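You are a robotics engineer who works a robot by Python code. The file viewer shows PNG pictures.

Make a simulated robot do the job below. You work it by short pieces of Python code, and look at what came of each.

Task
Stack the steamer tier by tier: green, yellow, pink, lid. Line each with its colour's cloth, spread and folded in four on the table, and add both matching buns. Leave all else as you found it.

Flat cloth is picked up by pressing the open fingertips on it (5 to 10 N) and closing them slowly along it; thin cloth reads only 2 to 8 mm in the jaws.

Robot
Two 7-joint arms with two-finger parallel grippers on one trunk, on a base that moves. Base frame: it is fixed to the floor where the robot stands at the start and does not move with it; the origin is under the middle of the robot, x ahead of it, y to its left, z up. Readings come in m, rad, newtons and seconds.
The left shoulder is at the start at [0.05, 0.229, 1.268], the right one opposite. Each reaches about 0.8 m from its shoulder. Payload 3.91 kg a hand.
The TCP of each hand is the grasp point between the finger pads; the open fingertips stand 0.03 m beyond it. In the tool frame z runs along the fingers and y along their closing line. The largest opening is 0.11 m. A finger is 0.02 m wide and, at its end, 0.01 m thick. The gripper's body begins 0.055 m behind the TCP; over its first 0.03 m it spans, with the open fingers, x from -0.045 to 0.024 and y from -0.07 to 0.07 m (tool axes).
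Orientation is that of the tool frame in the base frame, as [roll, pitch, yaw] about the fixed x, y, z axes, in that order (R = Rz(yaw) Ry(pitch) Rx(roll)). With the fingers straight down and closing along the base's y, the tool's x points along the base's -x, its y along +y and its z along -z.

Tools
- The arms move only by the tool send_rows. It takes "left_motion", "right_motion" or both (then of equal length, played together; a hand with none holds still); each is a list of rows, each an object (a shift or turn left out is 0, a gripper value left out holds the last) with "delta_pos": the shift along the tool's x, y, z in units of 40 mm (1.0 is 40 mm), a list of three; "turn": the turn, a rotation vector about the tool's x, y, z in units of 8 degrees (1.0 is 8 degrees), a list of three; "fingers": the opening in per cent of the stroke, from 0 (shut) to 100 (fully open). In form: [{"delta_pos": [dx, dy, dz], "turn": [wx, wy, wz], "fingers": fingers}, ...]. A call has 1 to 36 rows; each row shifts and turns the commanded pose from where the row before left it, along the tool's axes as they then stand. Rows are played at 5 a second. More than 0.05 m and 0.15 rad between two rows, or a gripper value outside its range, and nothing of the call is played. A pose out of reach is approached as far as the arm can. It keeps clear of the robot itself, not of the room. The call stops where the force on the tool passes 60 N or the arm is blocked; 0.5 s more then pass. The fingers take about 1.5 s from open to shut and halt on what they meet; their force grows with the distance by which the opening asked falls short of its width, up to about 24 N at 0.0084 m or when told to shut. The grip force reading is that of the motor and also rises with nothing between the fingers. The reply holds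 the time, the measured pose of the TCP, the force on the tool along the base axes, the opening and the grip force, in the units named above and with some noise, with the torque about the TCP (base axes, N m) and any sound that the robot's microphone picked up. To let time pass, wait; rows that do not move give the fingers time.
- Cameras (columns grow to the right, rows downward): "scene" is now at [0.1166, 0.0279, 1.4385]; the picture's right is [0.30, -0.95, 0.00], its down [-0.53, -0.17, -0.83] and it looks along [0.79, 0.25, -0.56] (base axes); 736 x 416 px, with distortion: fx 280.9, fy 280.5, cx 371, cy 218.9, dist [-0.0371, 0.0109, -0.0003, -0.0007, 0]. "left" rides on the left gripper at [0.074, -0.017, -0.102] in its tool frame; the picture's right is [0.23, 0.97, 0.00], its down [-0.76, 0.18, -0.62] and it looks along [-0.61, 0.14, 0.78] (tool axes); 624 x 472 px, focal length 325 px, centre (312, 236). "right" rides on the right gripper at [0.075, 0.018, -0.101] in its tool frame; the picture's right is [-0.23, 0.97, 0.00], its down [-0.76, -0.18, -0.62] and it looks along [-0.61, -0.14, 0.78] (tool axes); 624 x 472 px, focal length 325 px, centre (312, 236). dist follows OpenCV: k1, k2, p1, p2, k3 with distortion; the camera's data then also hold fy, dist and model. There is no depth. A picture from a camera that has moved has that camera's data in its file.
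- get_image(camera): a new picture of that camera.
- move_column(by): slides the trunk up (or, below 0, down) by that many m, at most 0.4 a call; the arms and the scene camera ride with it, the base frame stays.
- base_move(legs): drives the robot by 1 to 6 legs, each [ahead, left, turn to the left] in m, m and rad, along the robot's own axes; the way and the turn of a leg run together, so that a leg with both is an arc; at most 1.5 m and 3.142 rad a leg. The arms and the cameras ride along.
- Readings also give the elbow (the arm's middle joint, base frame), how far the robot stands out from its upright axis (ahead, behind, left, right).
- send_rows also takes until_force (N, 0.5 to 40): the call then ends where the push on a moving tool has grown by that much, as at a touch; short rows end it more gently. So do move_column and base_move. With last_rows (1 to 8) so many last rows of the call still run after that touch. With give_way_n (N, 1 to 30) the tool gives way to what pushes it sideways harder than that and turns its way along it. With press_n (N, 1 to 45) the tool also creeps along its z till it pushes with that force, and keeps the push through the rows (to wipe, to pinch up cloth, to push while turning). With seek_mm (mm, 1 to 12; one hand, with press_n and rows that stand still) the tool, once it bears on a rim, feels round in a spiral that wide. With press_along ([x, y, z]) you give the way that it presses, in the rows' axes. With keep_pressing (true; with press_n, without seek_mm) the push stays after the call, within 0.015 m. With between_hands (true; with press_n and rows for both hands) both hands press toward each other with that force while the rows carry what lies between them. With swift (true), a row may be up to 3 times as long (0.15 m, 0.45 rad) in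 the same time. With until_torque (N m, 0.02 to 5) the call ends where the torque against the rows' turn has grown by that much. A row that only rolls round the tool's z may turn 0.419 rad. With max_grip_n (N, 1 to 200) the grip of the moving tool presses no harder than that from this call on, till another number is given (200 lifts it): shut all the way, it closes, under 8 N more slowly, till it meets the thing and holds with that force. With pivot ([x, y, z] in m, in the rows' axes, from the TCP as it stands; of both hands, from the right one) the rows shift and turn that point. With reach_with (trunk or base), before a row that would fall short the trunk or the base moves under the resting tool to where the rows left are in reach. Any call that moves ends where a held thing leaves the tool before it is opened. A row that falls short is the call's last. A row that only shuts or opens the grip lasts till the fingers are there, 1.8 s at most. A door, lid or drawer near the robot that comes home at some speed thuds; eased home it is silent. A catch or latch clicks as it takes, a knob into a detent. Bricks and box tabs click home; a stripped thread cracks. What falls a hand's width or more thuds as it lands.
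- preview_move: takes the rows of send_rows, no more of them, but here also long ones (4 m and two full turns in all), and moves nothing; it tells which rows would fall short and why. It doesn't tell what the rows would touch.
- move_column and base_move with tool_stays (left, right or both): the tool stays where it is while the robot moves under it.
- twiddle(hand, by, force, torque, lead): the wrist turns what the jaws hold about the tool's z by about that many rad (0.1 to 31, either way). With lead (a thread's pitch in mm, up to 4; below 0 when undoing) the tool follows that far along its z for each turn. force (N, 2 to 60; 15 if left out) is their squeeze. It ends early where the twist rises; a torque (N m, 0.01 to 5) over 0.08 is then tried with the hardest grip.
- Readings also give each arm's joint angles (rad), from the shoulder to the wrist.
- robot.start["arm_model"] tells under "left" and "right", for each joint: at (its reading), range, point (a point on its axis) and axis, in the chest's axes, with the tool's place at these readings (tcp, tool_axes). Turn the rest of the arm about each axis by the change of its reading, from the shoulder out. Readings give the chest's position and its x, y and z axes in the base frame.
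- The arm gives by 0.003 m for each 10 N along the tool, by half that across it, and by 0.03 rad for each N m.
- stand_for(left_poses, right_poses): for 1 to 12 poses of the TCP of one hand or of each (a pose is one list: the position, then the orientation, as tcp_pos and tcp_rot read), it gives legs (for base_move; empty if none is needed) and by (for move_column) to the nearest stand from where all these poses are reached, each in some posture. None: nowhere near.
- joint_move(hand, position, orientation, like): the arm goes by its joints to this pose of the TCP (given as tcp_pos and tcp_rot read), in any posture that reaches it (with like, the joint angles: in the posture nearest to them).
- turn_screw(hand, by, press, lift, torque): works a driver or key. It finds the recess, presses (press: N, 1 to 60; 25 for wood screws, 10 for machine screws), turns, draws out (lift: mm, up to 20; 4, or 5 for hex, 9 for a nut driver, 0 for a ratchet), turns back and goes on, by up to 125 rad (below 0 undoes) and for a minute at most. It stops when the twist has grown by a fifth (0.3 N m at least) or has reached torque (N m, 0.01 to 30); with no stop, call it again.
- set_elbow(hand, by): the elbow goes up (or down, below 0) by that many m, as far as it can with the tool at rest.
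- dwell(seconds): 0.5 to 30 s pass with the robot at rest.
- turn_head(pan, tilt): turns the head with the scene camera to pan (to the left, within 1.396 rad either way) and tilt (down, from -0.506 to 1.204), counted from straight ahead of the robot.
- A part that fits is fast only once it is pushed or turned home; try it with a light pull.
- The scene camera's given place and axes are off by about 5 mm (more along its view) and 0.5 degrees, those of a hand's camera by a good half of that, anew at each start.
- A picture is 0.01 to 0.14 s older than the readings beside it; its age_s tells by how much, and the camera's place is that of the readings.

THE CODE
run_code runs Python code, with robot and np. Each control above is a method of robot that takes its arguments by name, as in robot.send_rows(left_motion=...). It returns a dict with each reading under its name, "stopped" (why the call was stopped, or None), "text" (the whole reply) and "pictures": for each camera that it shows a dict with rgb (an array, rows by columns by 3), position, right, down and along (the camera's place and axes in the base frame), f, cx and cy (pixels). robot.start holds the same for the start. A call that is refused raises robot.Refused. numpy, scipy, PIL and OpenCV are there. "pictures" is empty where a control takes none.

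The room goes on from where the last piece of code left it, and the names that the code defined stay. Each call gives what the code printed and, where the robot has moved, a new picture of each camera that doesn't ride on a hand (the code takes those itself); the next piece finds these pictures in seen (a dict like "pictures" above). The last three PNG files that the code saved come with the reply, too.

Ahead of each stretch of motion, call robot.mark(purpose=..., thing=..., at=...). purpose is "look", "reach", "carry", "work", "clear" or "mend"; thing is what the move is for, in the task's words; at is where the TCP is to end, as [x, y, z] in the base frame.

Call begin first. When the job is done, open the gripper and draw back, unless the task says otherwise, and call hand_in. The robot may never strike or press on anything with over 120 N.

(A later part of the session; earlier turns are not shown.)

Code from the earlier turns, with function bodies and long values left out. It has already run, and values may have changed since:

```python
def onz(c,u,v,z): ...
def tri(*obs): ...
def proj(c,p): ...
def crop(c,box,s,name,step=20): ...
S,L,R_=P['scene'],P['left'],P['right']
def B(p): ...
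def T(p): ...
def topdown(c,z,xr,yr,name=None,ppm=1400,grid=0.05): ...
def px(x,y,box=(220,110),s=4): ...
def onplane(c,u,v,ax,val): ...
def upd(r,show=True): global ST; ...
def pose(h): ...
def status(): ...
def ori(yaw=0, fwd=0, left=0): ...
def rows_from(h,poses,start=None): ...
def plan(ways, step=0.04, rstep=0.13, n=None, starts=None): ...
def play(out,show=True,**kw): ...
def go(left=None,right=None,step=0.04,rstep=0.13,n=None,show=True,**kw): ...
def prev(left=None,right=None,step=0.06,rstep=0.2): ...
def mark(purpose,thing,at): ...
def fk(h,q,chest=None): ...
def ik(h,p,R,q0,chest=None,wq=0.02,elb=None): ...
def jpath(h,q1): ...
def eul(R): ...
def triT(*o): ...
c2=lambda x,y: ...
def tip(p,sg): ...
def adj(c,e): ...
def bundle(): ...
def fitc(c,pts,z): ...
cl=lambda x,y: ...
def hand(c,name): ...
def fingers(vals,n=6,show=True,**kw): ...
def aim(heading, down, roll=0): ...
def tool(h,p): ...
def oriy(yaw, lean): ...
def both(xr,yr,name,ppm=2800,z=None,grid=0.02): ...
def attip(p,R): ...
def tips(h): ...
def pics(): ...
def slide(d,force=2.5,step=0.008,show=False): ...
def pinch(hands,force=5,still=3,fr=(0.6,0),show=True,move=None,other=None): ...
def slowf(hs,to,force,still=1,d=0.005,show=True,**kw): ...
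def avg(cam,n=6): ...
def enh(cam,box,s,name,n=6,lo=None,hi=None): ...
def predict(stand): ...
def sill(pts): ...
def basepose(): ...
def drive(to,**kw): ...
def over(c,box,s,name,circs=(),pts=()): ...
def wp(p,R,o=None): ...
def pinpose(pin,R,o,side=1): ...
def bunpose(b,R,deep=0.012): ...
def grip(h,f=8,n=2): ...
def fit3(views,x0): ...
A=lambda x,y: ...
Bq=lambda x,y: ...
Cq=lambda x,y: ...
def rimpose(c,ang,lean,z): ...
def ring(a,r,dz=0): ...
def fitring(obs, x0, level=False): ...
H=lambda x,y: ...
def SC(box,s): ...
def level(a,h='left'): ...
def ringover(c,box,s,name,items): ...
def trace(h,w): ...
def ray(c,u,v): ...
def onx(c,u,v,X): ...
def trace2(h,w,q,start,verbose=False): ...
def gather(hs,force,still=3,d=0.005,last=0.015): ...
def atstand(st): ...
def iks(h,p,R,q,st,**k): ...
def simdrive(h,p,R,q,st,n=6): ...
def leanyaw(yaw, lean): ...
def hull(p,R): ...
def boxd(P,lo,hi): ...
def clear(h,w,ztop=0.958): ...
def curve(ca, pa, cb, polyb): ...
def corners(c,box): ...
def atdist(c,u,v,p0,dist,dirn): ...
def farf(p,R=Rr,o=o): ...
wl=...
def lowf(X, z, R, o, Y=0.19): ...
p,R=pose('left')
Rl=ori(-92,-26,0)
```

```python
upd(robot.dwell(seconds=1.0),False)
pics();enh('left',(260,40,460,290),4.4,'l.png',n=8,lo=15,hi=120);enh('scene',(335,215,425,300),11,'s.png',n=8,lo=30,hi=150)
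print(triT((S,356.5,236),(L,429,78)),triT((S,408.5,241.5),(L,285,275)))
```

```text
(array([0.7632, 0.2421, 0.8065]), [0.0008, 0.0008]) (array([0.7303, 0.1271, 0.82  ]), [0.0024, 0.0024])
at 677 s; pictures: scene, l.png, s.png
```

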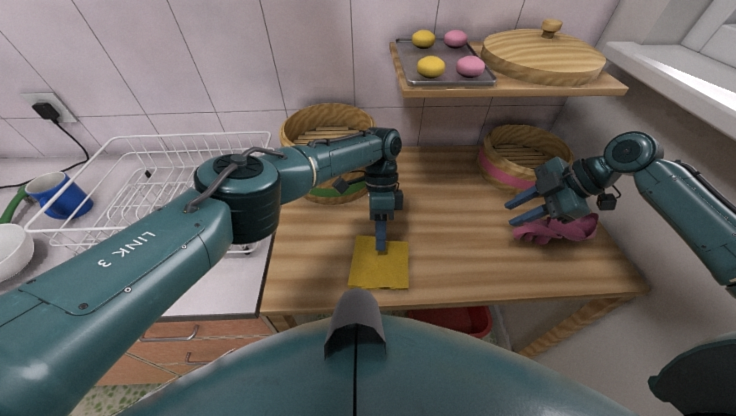

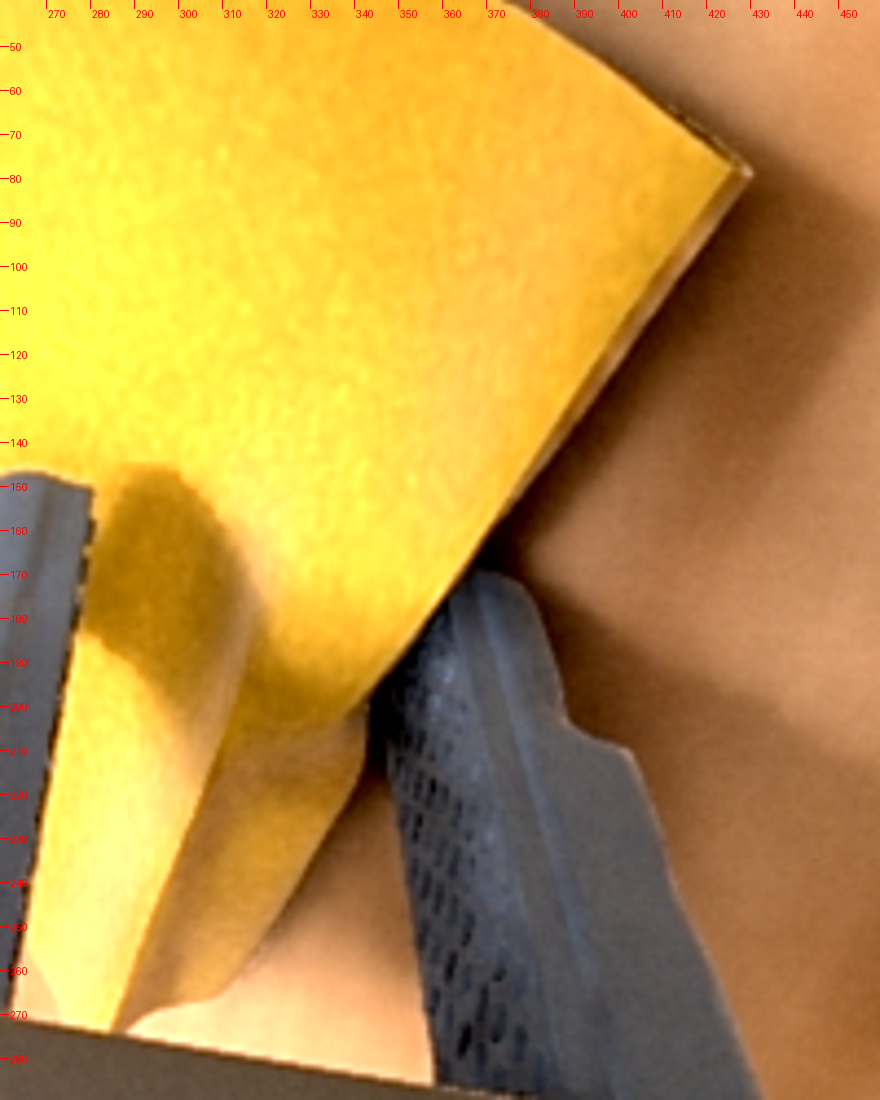

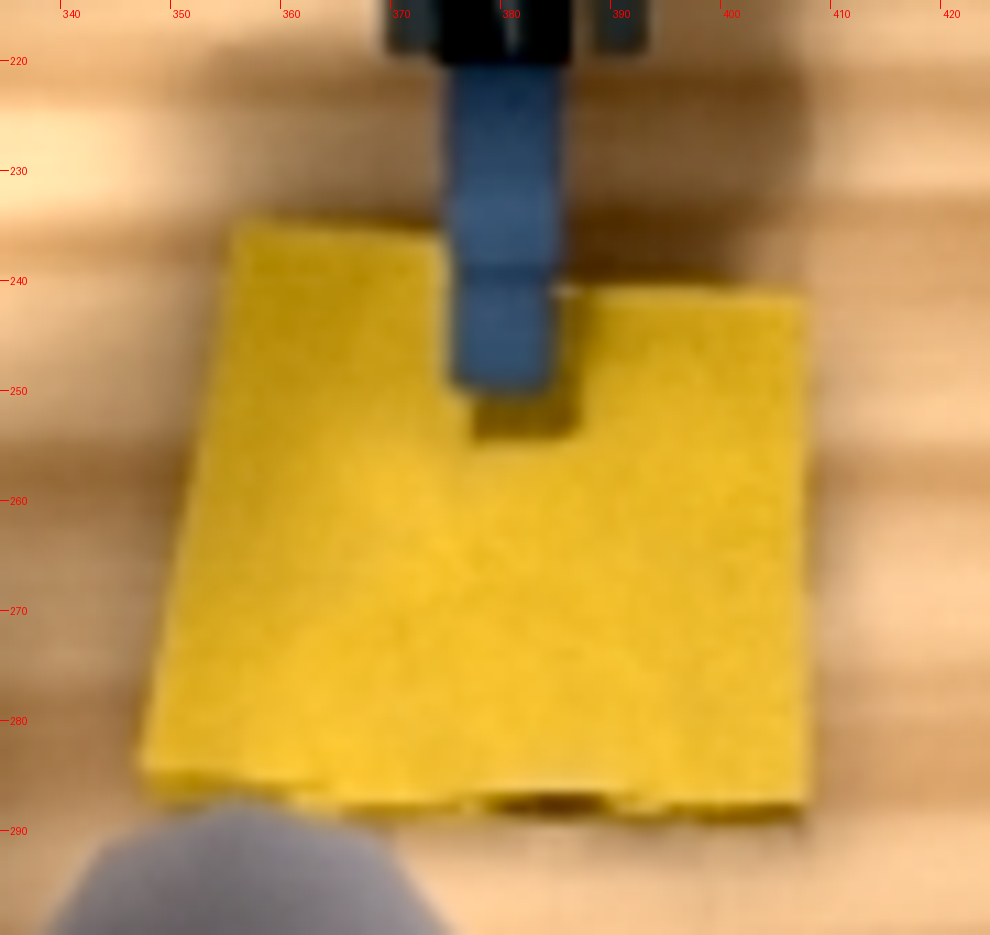

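```python
Rl=ori(-93,-28,0)
mark('reach','yellow cloth',lowf(0.733,0.806,Rl,0.028)[0])
go(left=[lowf(0.741,0.8055,Rl,0.034,0.193),lowf(0.732,0.8055,Rl,0.034,0.194)],step=0.005)
pics();hand(L,'l.png');topdown(S,0.803,(0.56,0.80),(0.08,0.30),'s.png',4000,0.02)
```

```text
["left joints allow a turn about the tool's z of: [2.094, -4.014]", 'stops so far: 1']
t 678.0 stopped None base [0.2677 0.231 ] 0.002 chest z 1.1802
  left [0.7316 0.1948 0.8391] z [-0.46 -0.   -0.89] y [ 0.88 -0.05 -0.46] open 0.0335 gf 0.0 F [-0.3 -1.   0.4] elb [0.608 0.387 1.099] q [ 1.31 -0.18 -1.8   0.61  1.91 -1.61 -0.86]
  right [ 0.7405 -0.1     0.915 ] z [ 0.19  0.5  -0.84] y [-0.98  0.05 -0.19] open 0.0299 gf 0.1 F [-0.5 -0.2  0. ] elb [ 0.412 -0.256  1.032] q [ 0.44  1.   -0.35  1.65  1.52 -1.41 -1.31]
at 678 s; pictures: scene, l.png, s.png
```

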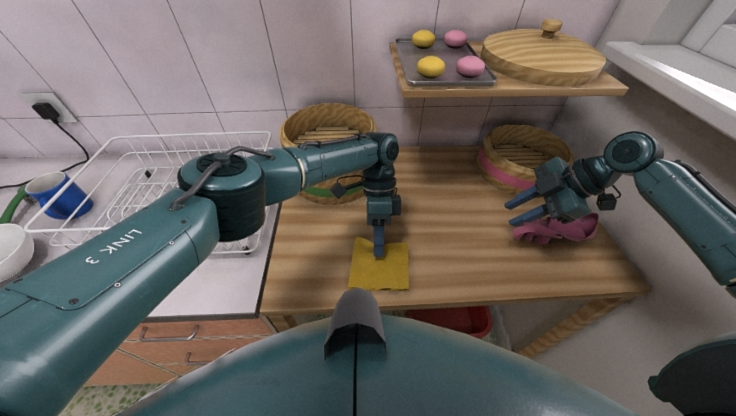

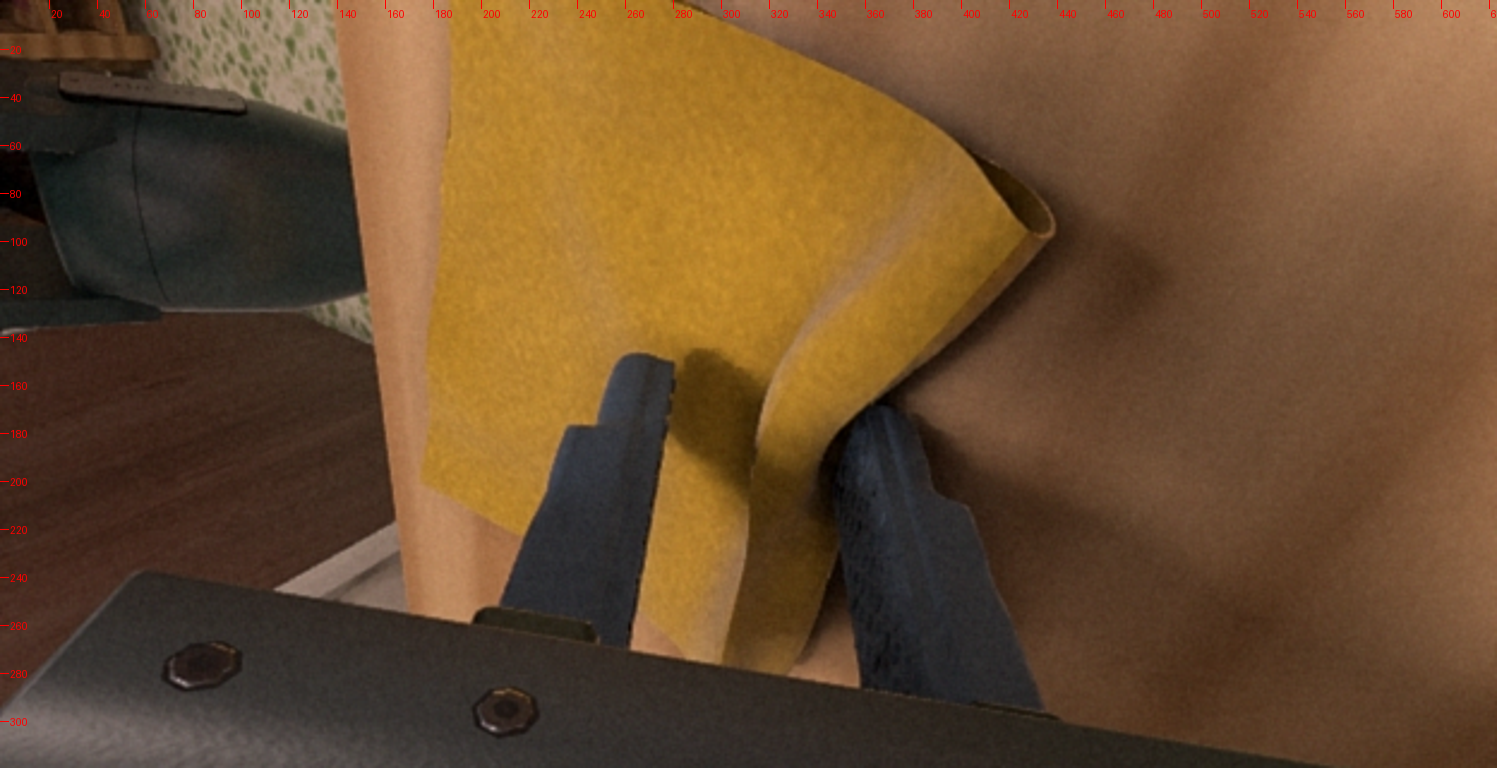

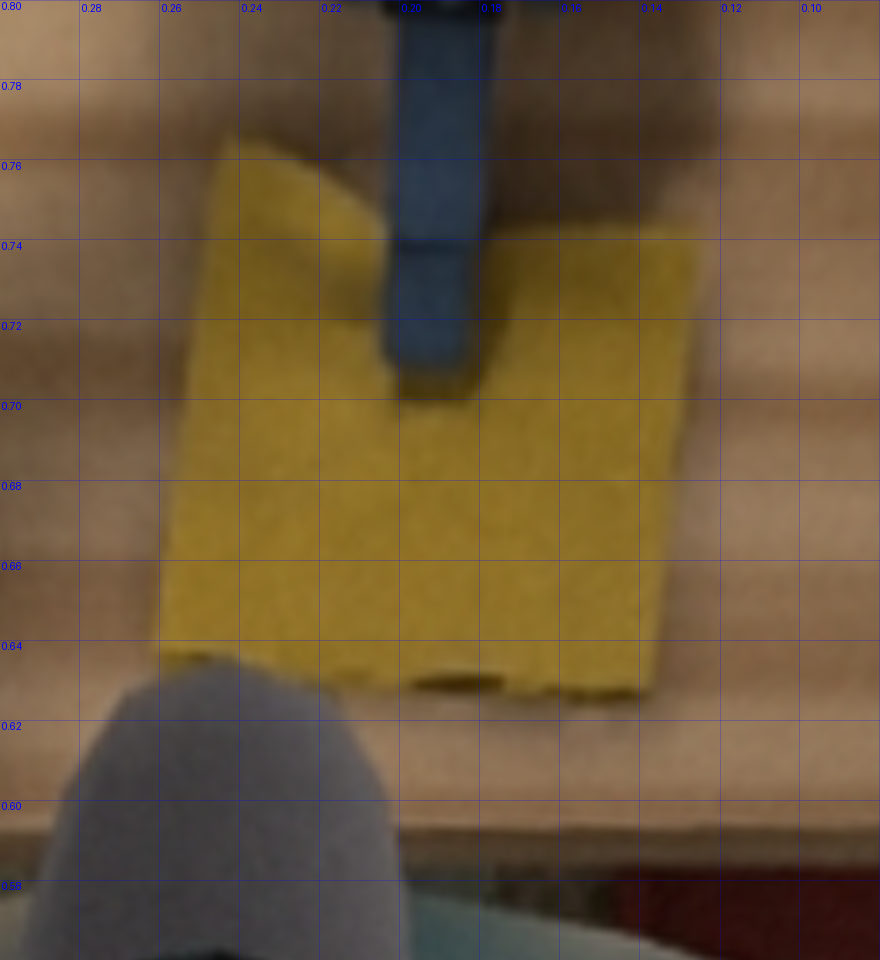

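```python
go(left=[lowf(0.729,0.812,Rl,0.034,0.194),lowf(0.725,0.82,Rl,0.034,0.194)],step=0.005)
pics();hand(L,'l.png');topdown(S,0.803,(0.56,0.80),(0.08,0.30),'s.png',4000,0.02)
```

```text
["left joints allow a turn about the tool's z of: [2.094, -3.84]", 'stops so far: 1']
t 679.2 stopped None base [0.2677 0.231 ] 0.002 chest z 1.1808
  left [0.7236 0.195  0.8544] z [-0.47  0.   -0.88] y [ 0.88 -0.06 -0.47] open 0.0335 gf 0.1 F [-0.4 -0.6  0.3] elb [0.613 0.4   1.111] q [ 1.36 -0.13 -1.82  0.72  1.96 -1.6  -0.81]
  right [ 0.7405 -0.1001  0.9149] z [ 0.19  0.5  -0.84] y [-0.98  0.05 -0.19] open 0.0299 gf 0.0 F [-0.4 -0.5  0. ] elb [ 0.412 -0.256  1.032] q [ 0.44  1.   -0.35  1.65  1.52 -1.4  -1.31]
at 679 s; pictures: scene, l.png, s.png
```

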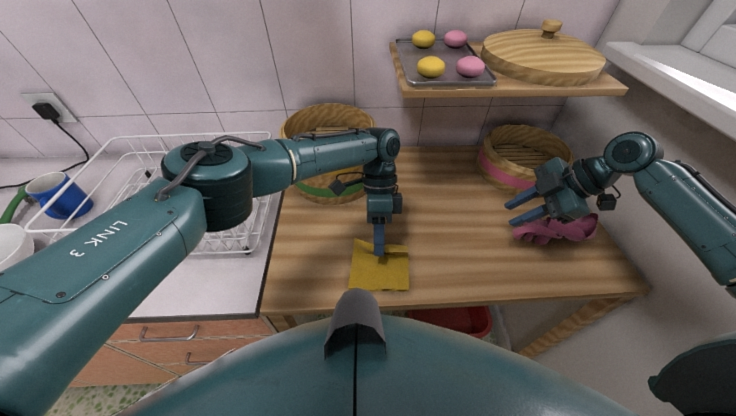

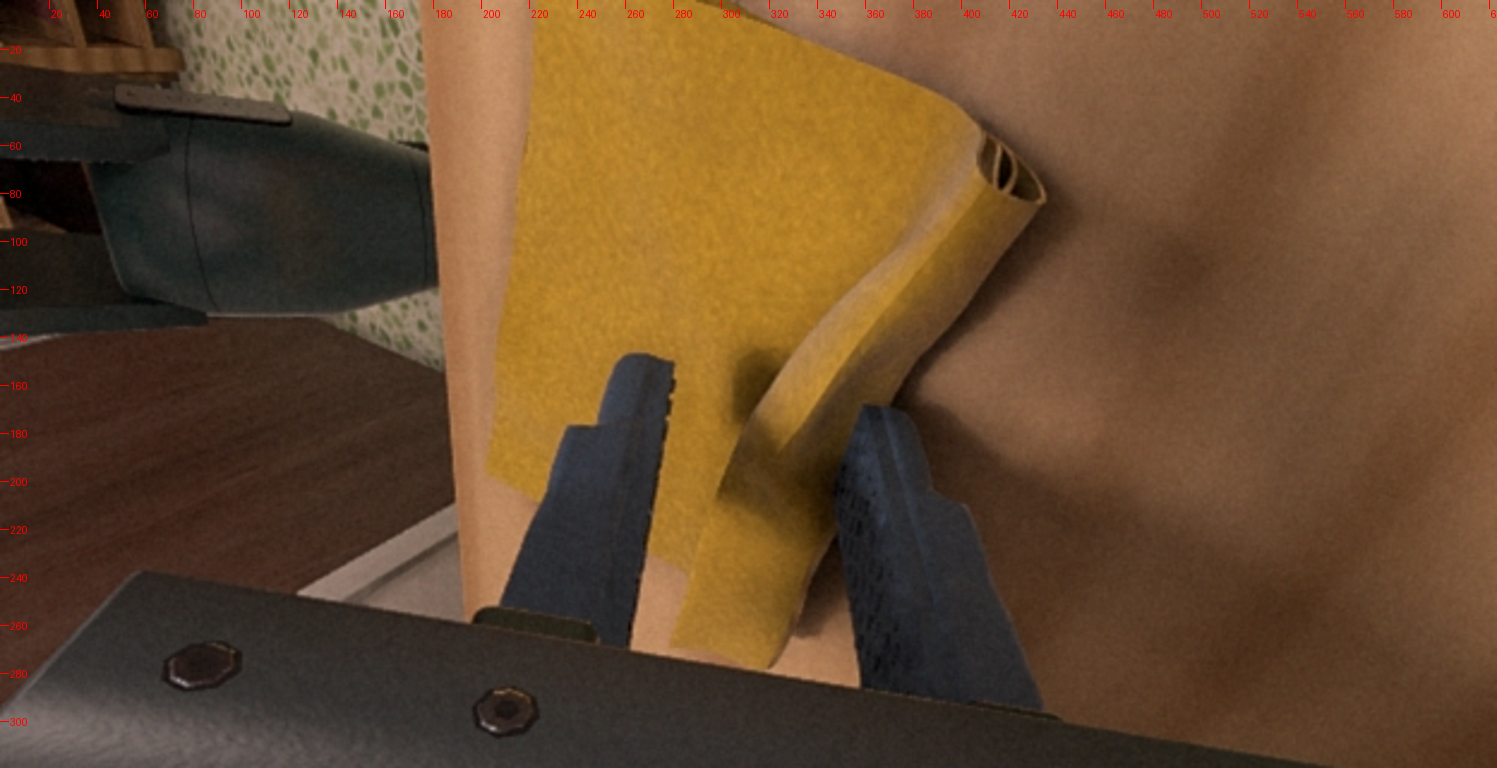

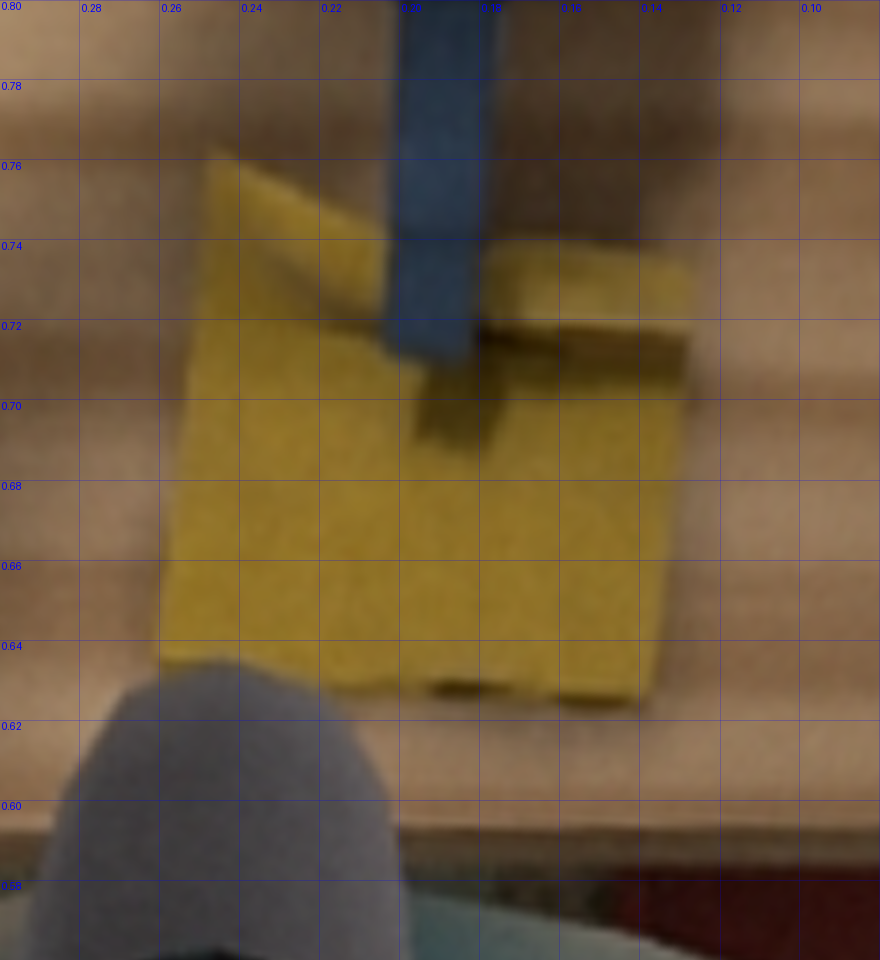

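```python
Rl=ori(-94,-4,0)
go(left=[lowf(0.724,0.817,ori(-93,-16,0),0.036,0.194),lowf(0.725,0.811,Rl,0.036,0.194)],step=0.005,rstep=0.08)
pics();hand(L,'l.png');topdown(S,0.803,(0.56,0.80),(0.08,0.30),'s.png',4000,0.02)
```

```text
["left joints allow a turn about the tool's z of: [2.618, -3.665]", 'stops so far: 1']
t 681.0 stopped None base [0.2677 0.231 ] 0.002 chest z 1.1798
  left [0.7093 0.1954 0.843 ] z [-0.07  0.   -1.  ] y [ 0.99 -0.07 -0.07] open 0.0366 gf 0.0 F [-0.2 -0.2  0.3] elb [0.624 0.456 1.145] q [ 1.48  0.04 -1.94  1.32  1.65 -1.21 -0.39]
  right [ 0.7405 -0.1001  0.915 ] z [ 0.19  0.5  -0.84] y [-0.98  0.05 -0.19] open 0.0299 gf 0.0 F [-0.3 -0.3  0.1] elb [ 0.412 -0.256  1.032] q [ 0.44  1.   -0.35  1.65  1.52 -1.41 -1.31]
at 681 s; pictures: scene, l.png, s.png
```

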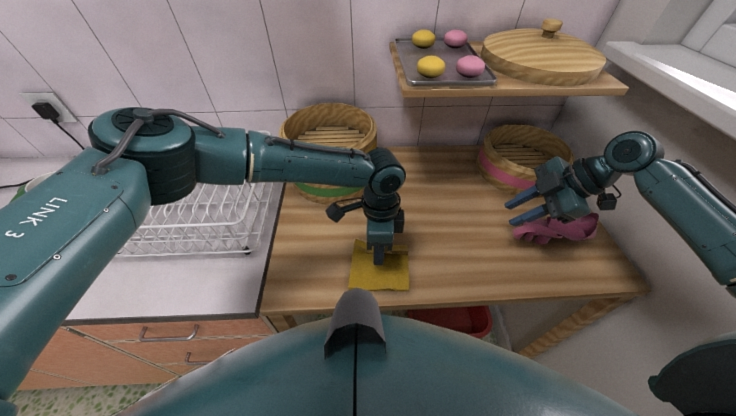

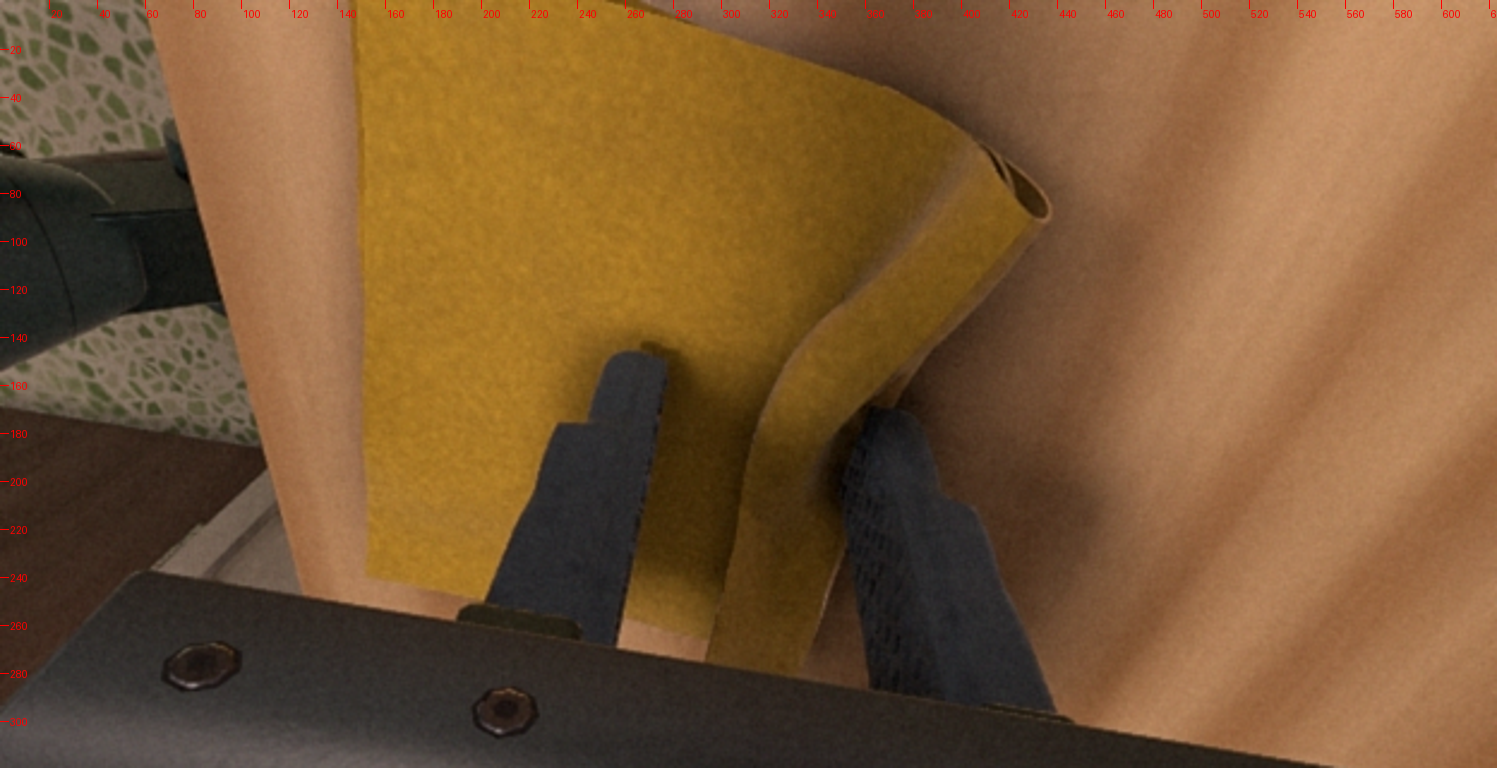

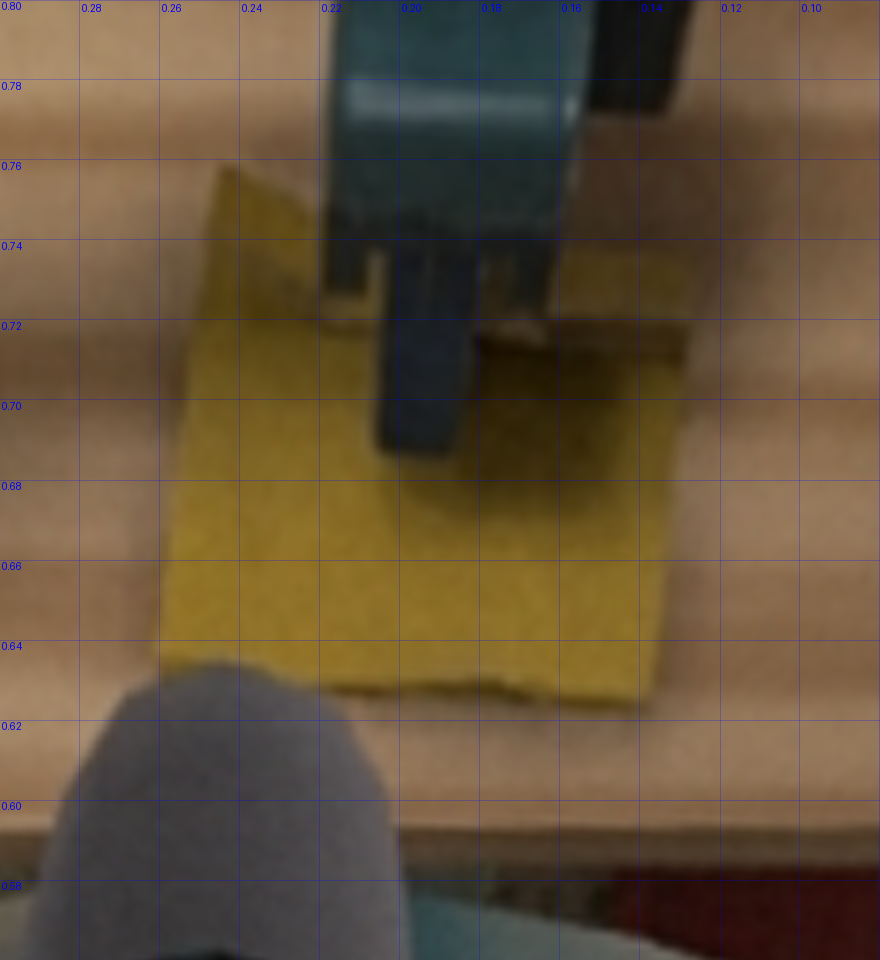

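```python
Rl=ori(-95,-2,0)
mark('reach','yellow cloth',attip((0.713,0.195,0.806),Rl))
seq=[((0.709,0.195,0.8095),0.031),((0.711,0.195,0.807),0.025),((0.712,0.195,0.8062),0.019),((0.712,0.195,0.806),0.014)]
play({'left':[wp(p,Rl,o) for p,o in seq]},False)
pics();hand(L,'l0.png')
upd(robot.send_rows(left_motion=[{'fingers':0}],max_grip_n=200))
pics();hand(L,'l.png')
```

```text
["left joints allow a turn about the tool's z of: [2.618, -3.316]", 'stops so far: 1']
t 687.4 stopped None base [0.2677 0.231 ] 0.002 chest z 1.1798
  left [0.7136 0.1956 0.8358] z [-0.03 -0.   -1.  ] y [ 1.   -0.09 -0.03] open 0.0047 gf 4.6 F [ 0.2 -0.3  1.3] elb [0.625 0.456 1.142] q [ 1.48  0.04 -1.96  1.32  1.61 -1.18 -0.38]
  right [ 0.7404 -0.1001  0.915 ] z [ 0.19  0.5  -0.84] y [-0.98  0.05 -0.19] open 0.0299 gf 0.3 F [-0.6 -0.2  0.1] elb [ 0.412 -0.256  1.032] q [ 0.44  1.   -0.35  1.65  1.52 -1.41 -1.31]
at 687 s; pictures: scene, l0.png, l.png
```

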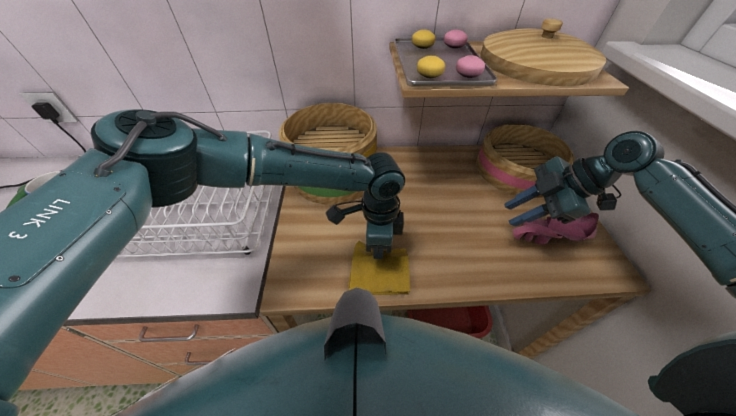

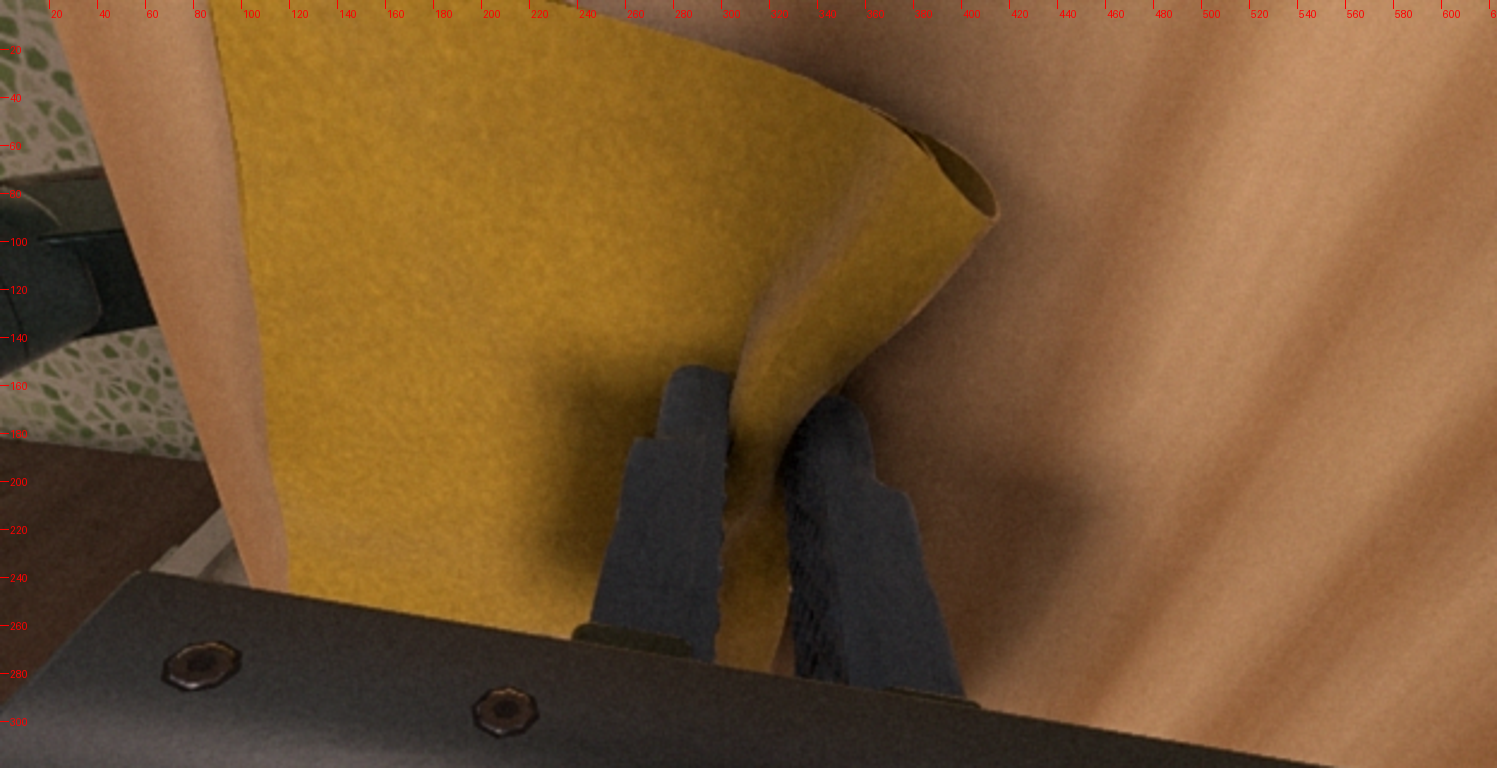

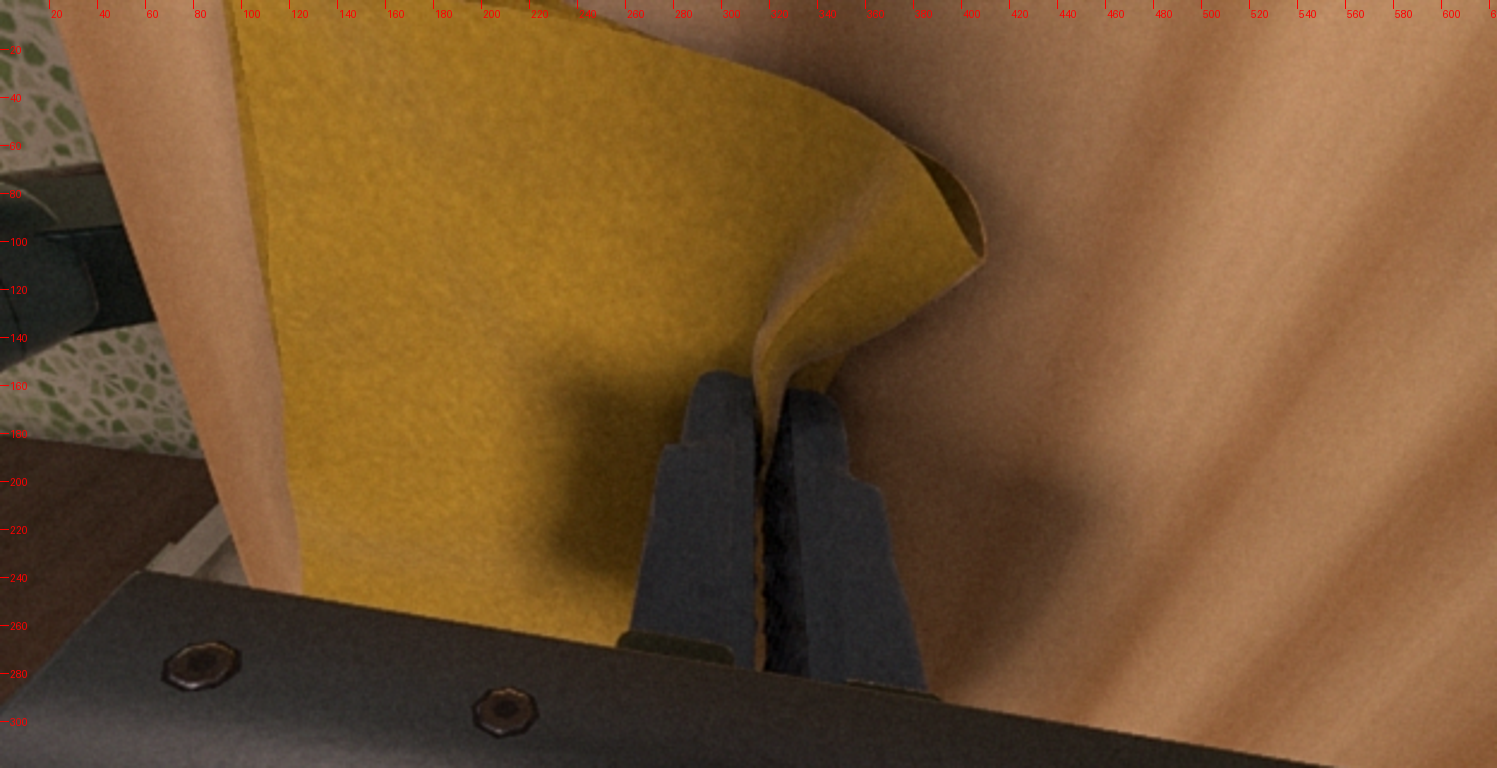

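```python
mark('carry','yellow cloth',(0.72,0.2,0.98))
go(left=[wp((0.712,0.195,0.83),Rl),wp((0.705,0.196,0.875),Rl)],step=0.02)
pics();hand(L,'l.png');crop(S,(320,200,440,310),8,'s.png',10);hand(R_,'r.png')
```

```text
["left joints allow a turn about the tool's z of: [2.618, -3.316]", 'stops so far: 1']
t 688.8 stopped None base [0.2677 0.231 ] 0.002 chest z 1.1839
  left [0.7058 0.1956 0.9053] z [-0.03 -0.   -1.  ] y [ 1.   -0.09 -0.03] open 0.0025 gf 23.7 F [-0.1 -0.3  0. ] elb [0.626 0.469 1.186] q [ 1.6   0.09 -1.89  1.44  1.68 -1.26 -0.33]
  right [ 0.7404 -0.1001  0.9149] z [ 0.19  0.5  -0.84] y [-0.98  0.05 -0.19] open 0.0299 gf 0.1 F [-0.4 -0.4  0.2] elb [ 0.412 -0.255  1.035] q [ 0.44  1.   -0.36  1.64  1.52 -1.4  -1.31]
at 689 s; pictures: scene, l.png, s.png, r.png
```

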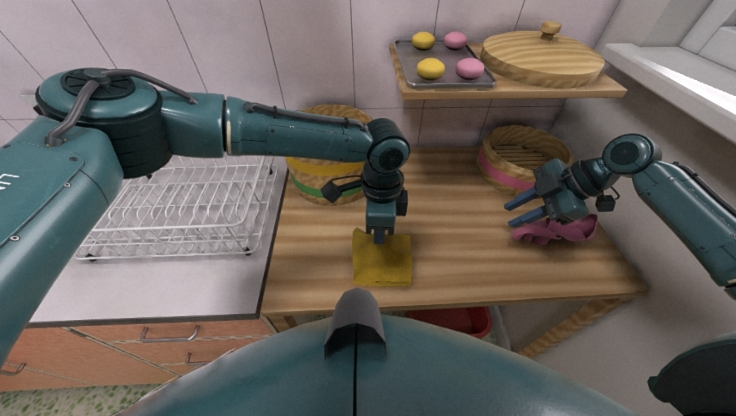

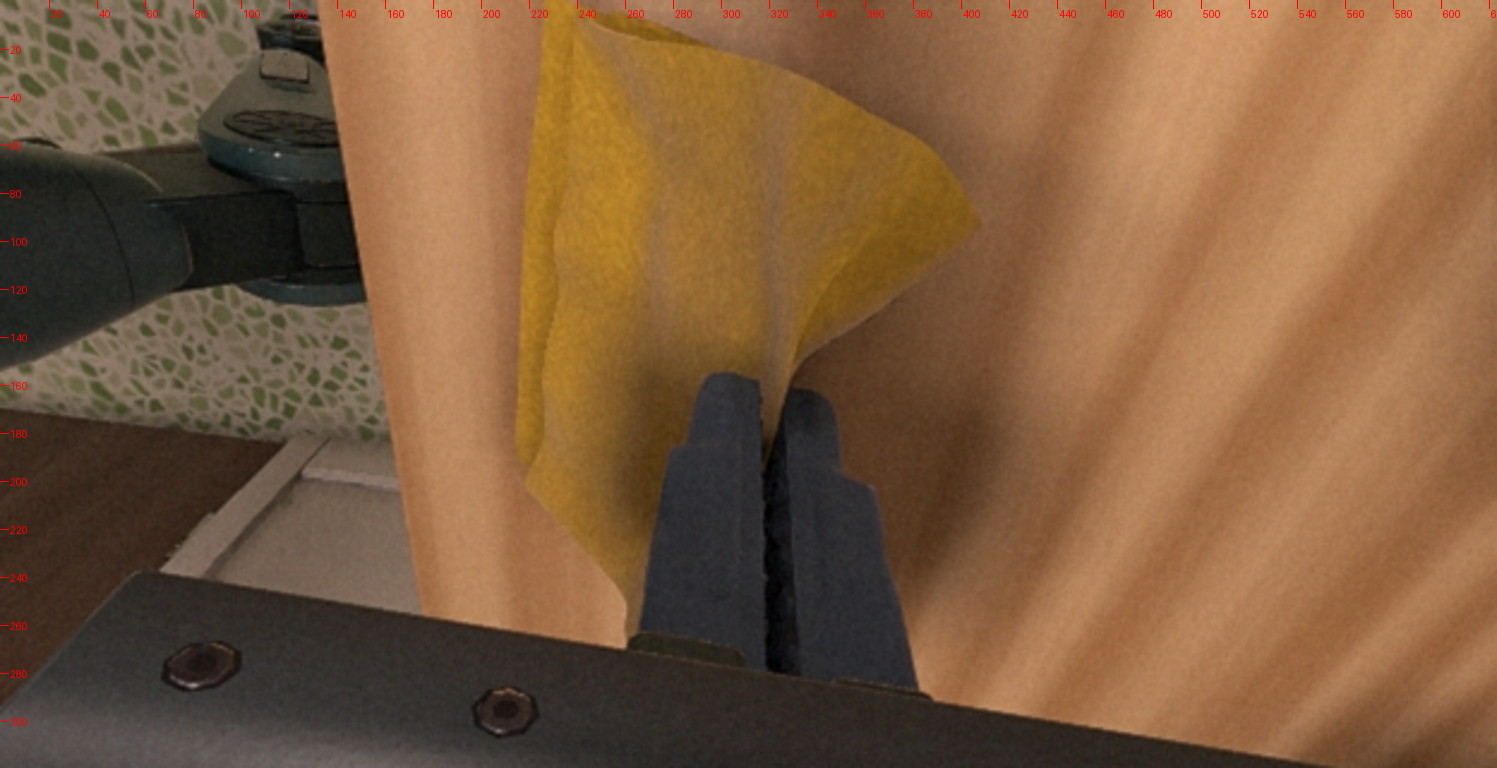

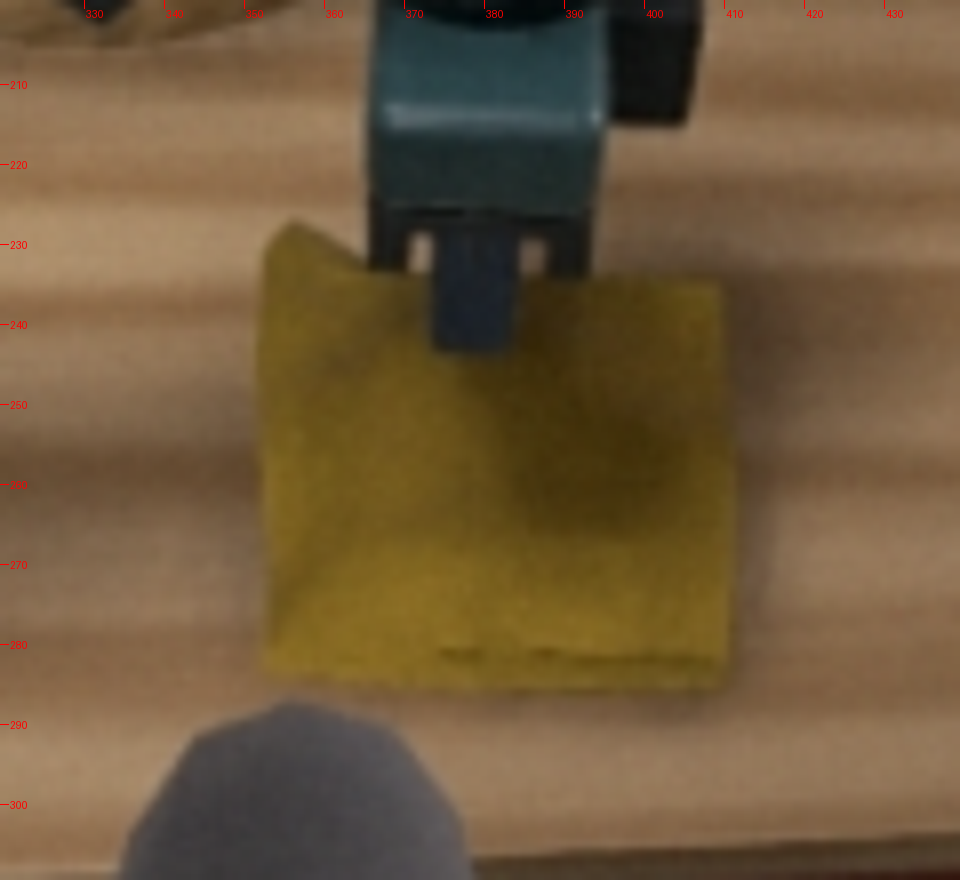

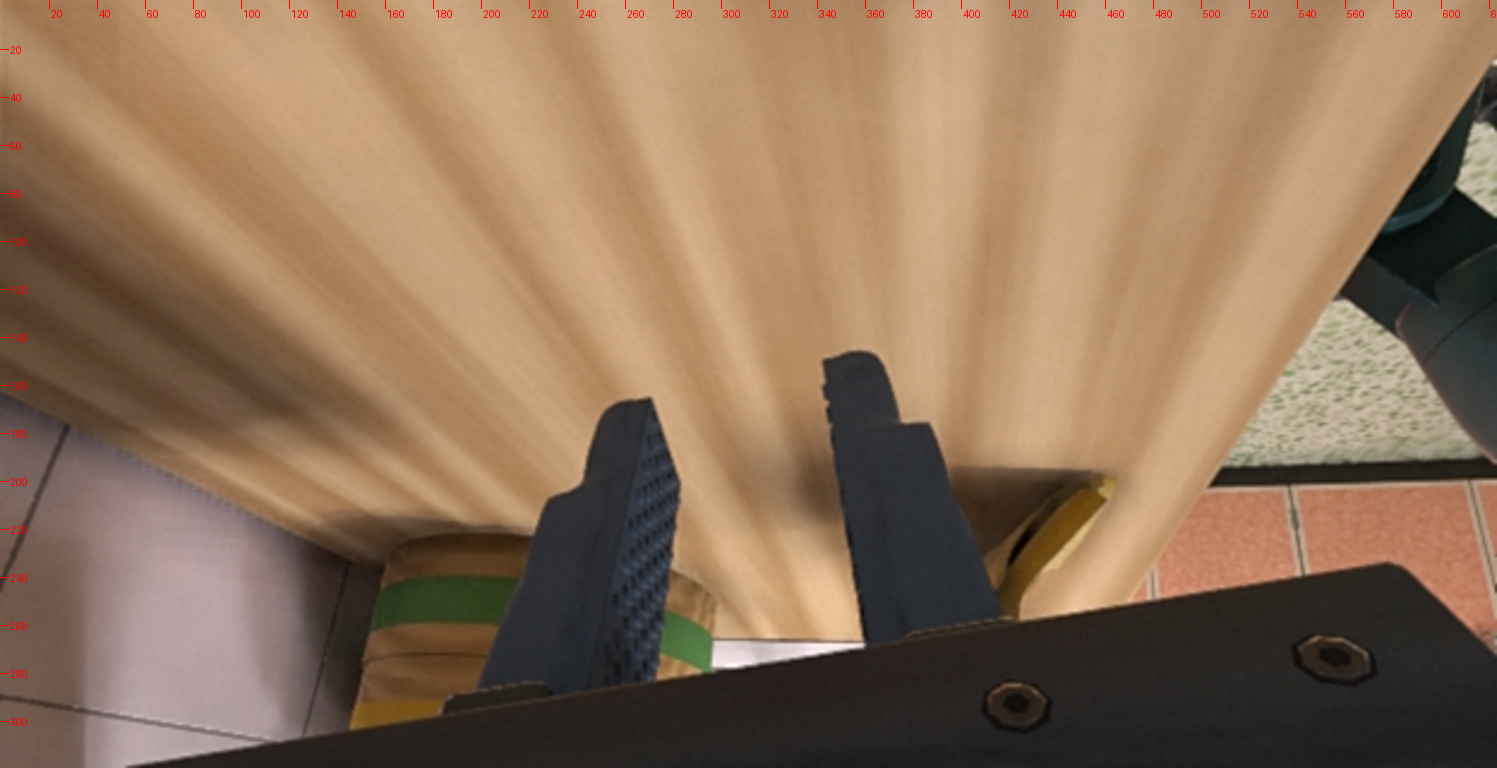

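```python
go(left=[wp((0.705,0.197,0.95),Rl),wp((0.75,0.205,1.04),ori(-68,4,-4))],step=0.03)
pics();hand(L,'l.png');enh('scene',(325,125,425,230),9,'s.png',n=6,lo=30,hi=170)
```

```text
["left joints allow a turn about the tool's z of: [2.967, -3.491]", 'stops so far: 1']
t 691.0 stopped None base [0.2677 0.231 ] 0.002 chest z 1.1803
  left [0.748  0.2072 1.07  ] z [ 0.07 -0.07 -0.99] y [0.93 0.37 0.04] open 0.0025 gf 23.8 F [ 0.  -0.3  0. ] elb [0.611 0.494 1.272] q [ 1.88  0.17 -1.74  1.42  1.85 -1.41  0.02]
  right [ 0.7405 -0.1     0.9149] z [ 0.19  0.5  -0.84] y [-0.98  0.05 -0.19] open 0.0299 gf 0.0 F [-0.2 -0.4  0.4] elb [ 0.412 -0.255  1.032] q [ 0.44  1.   -0.35  1.65  1.52 -1.41 -1.31]
at 692 s; pictures: scene, l.png, s.png
```

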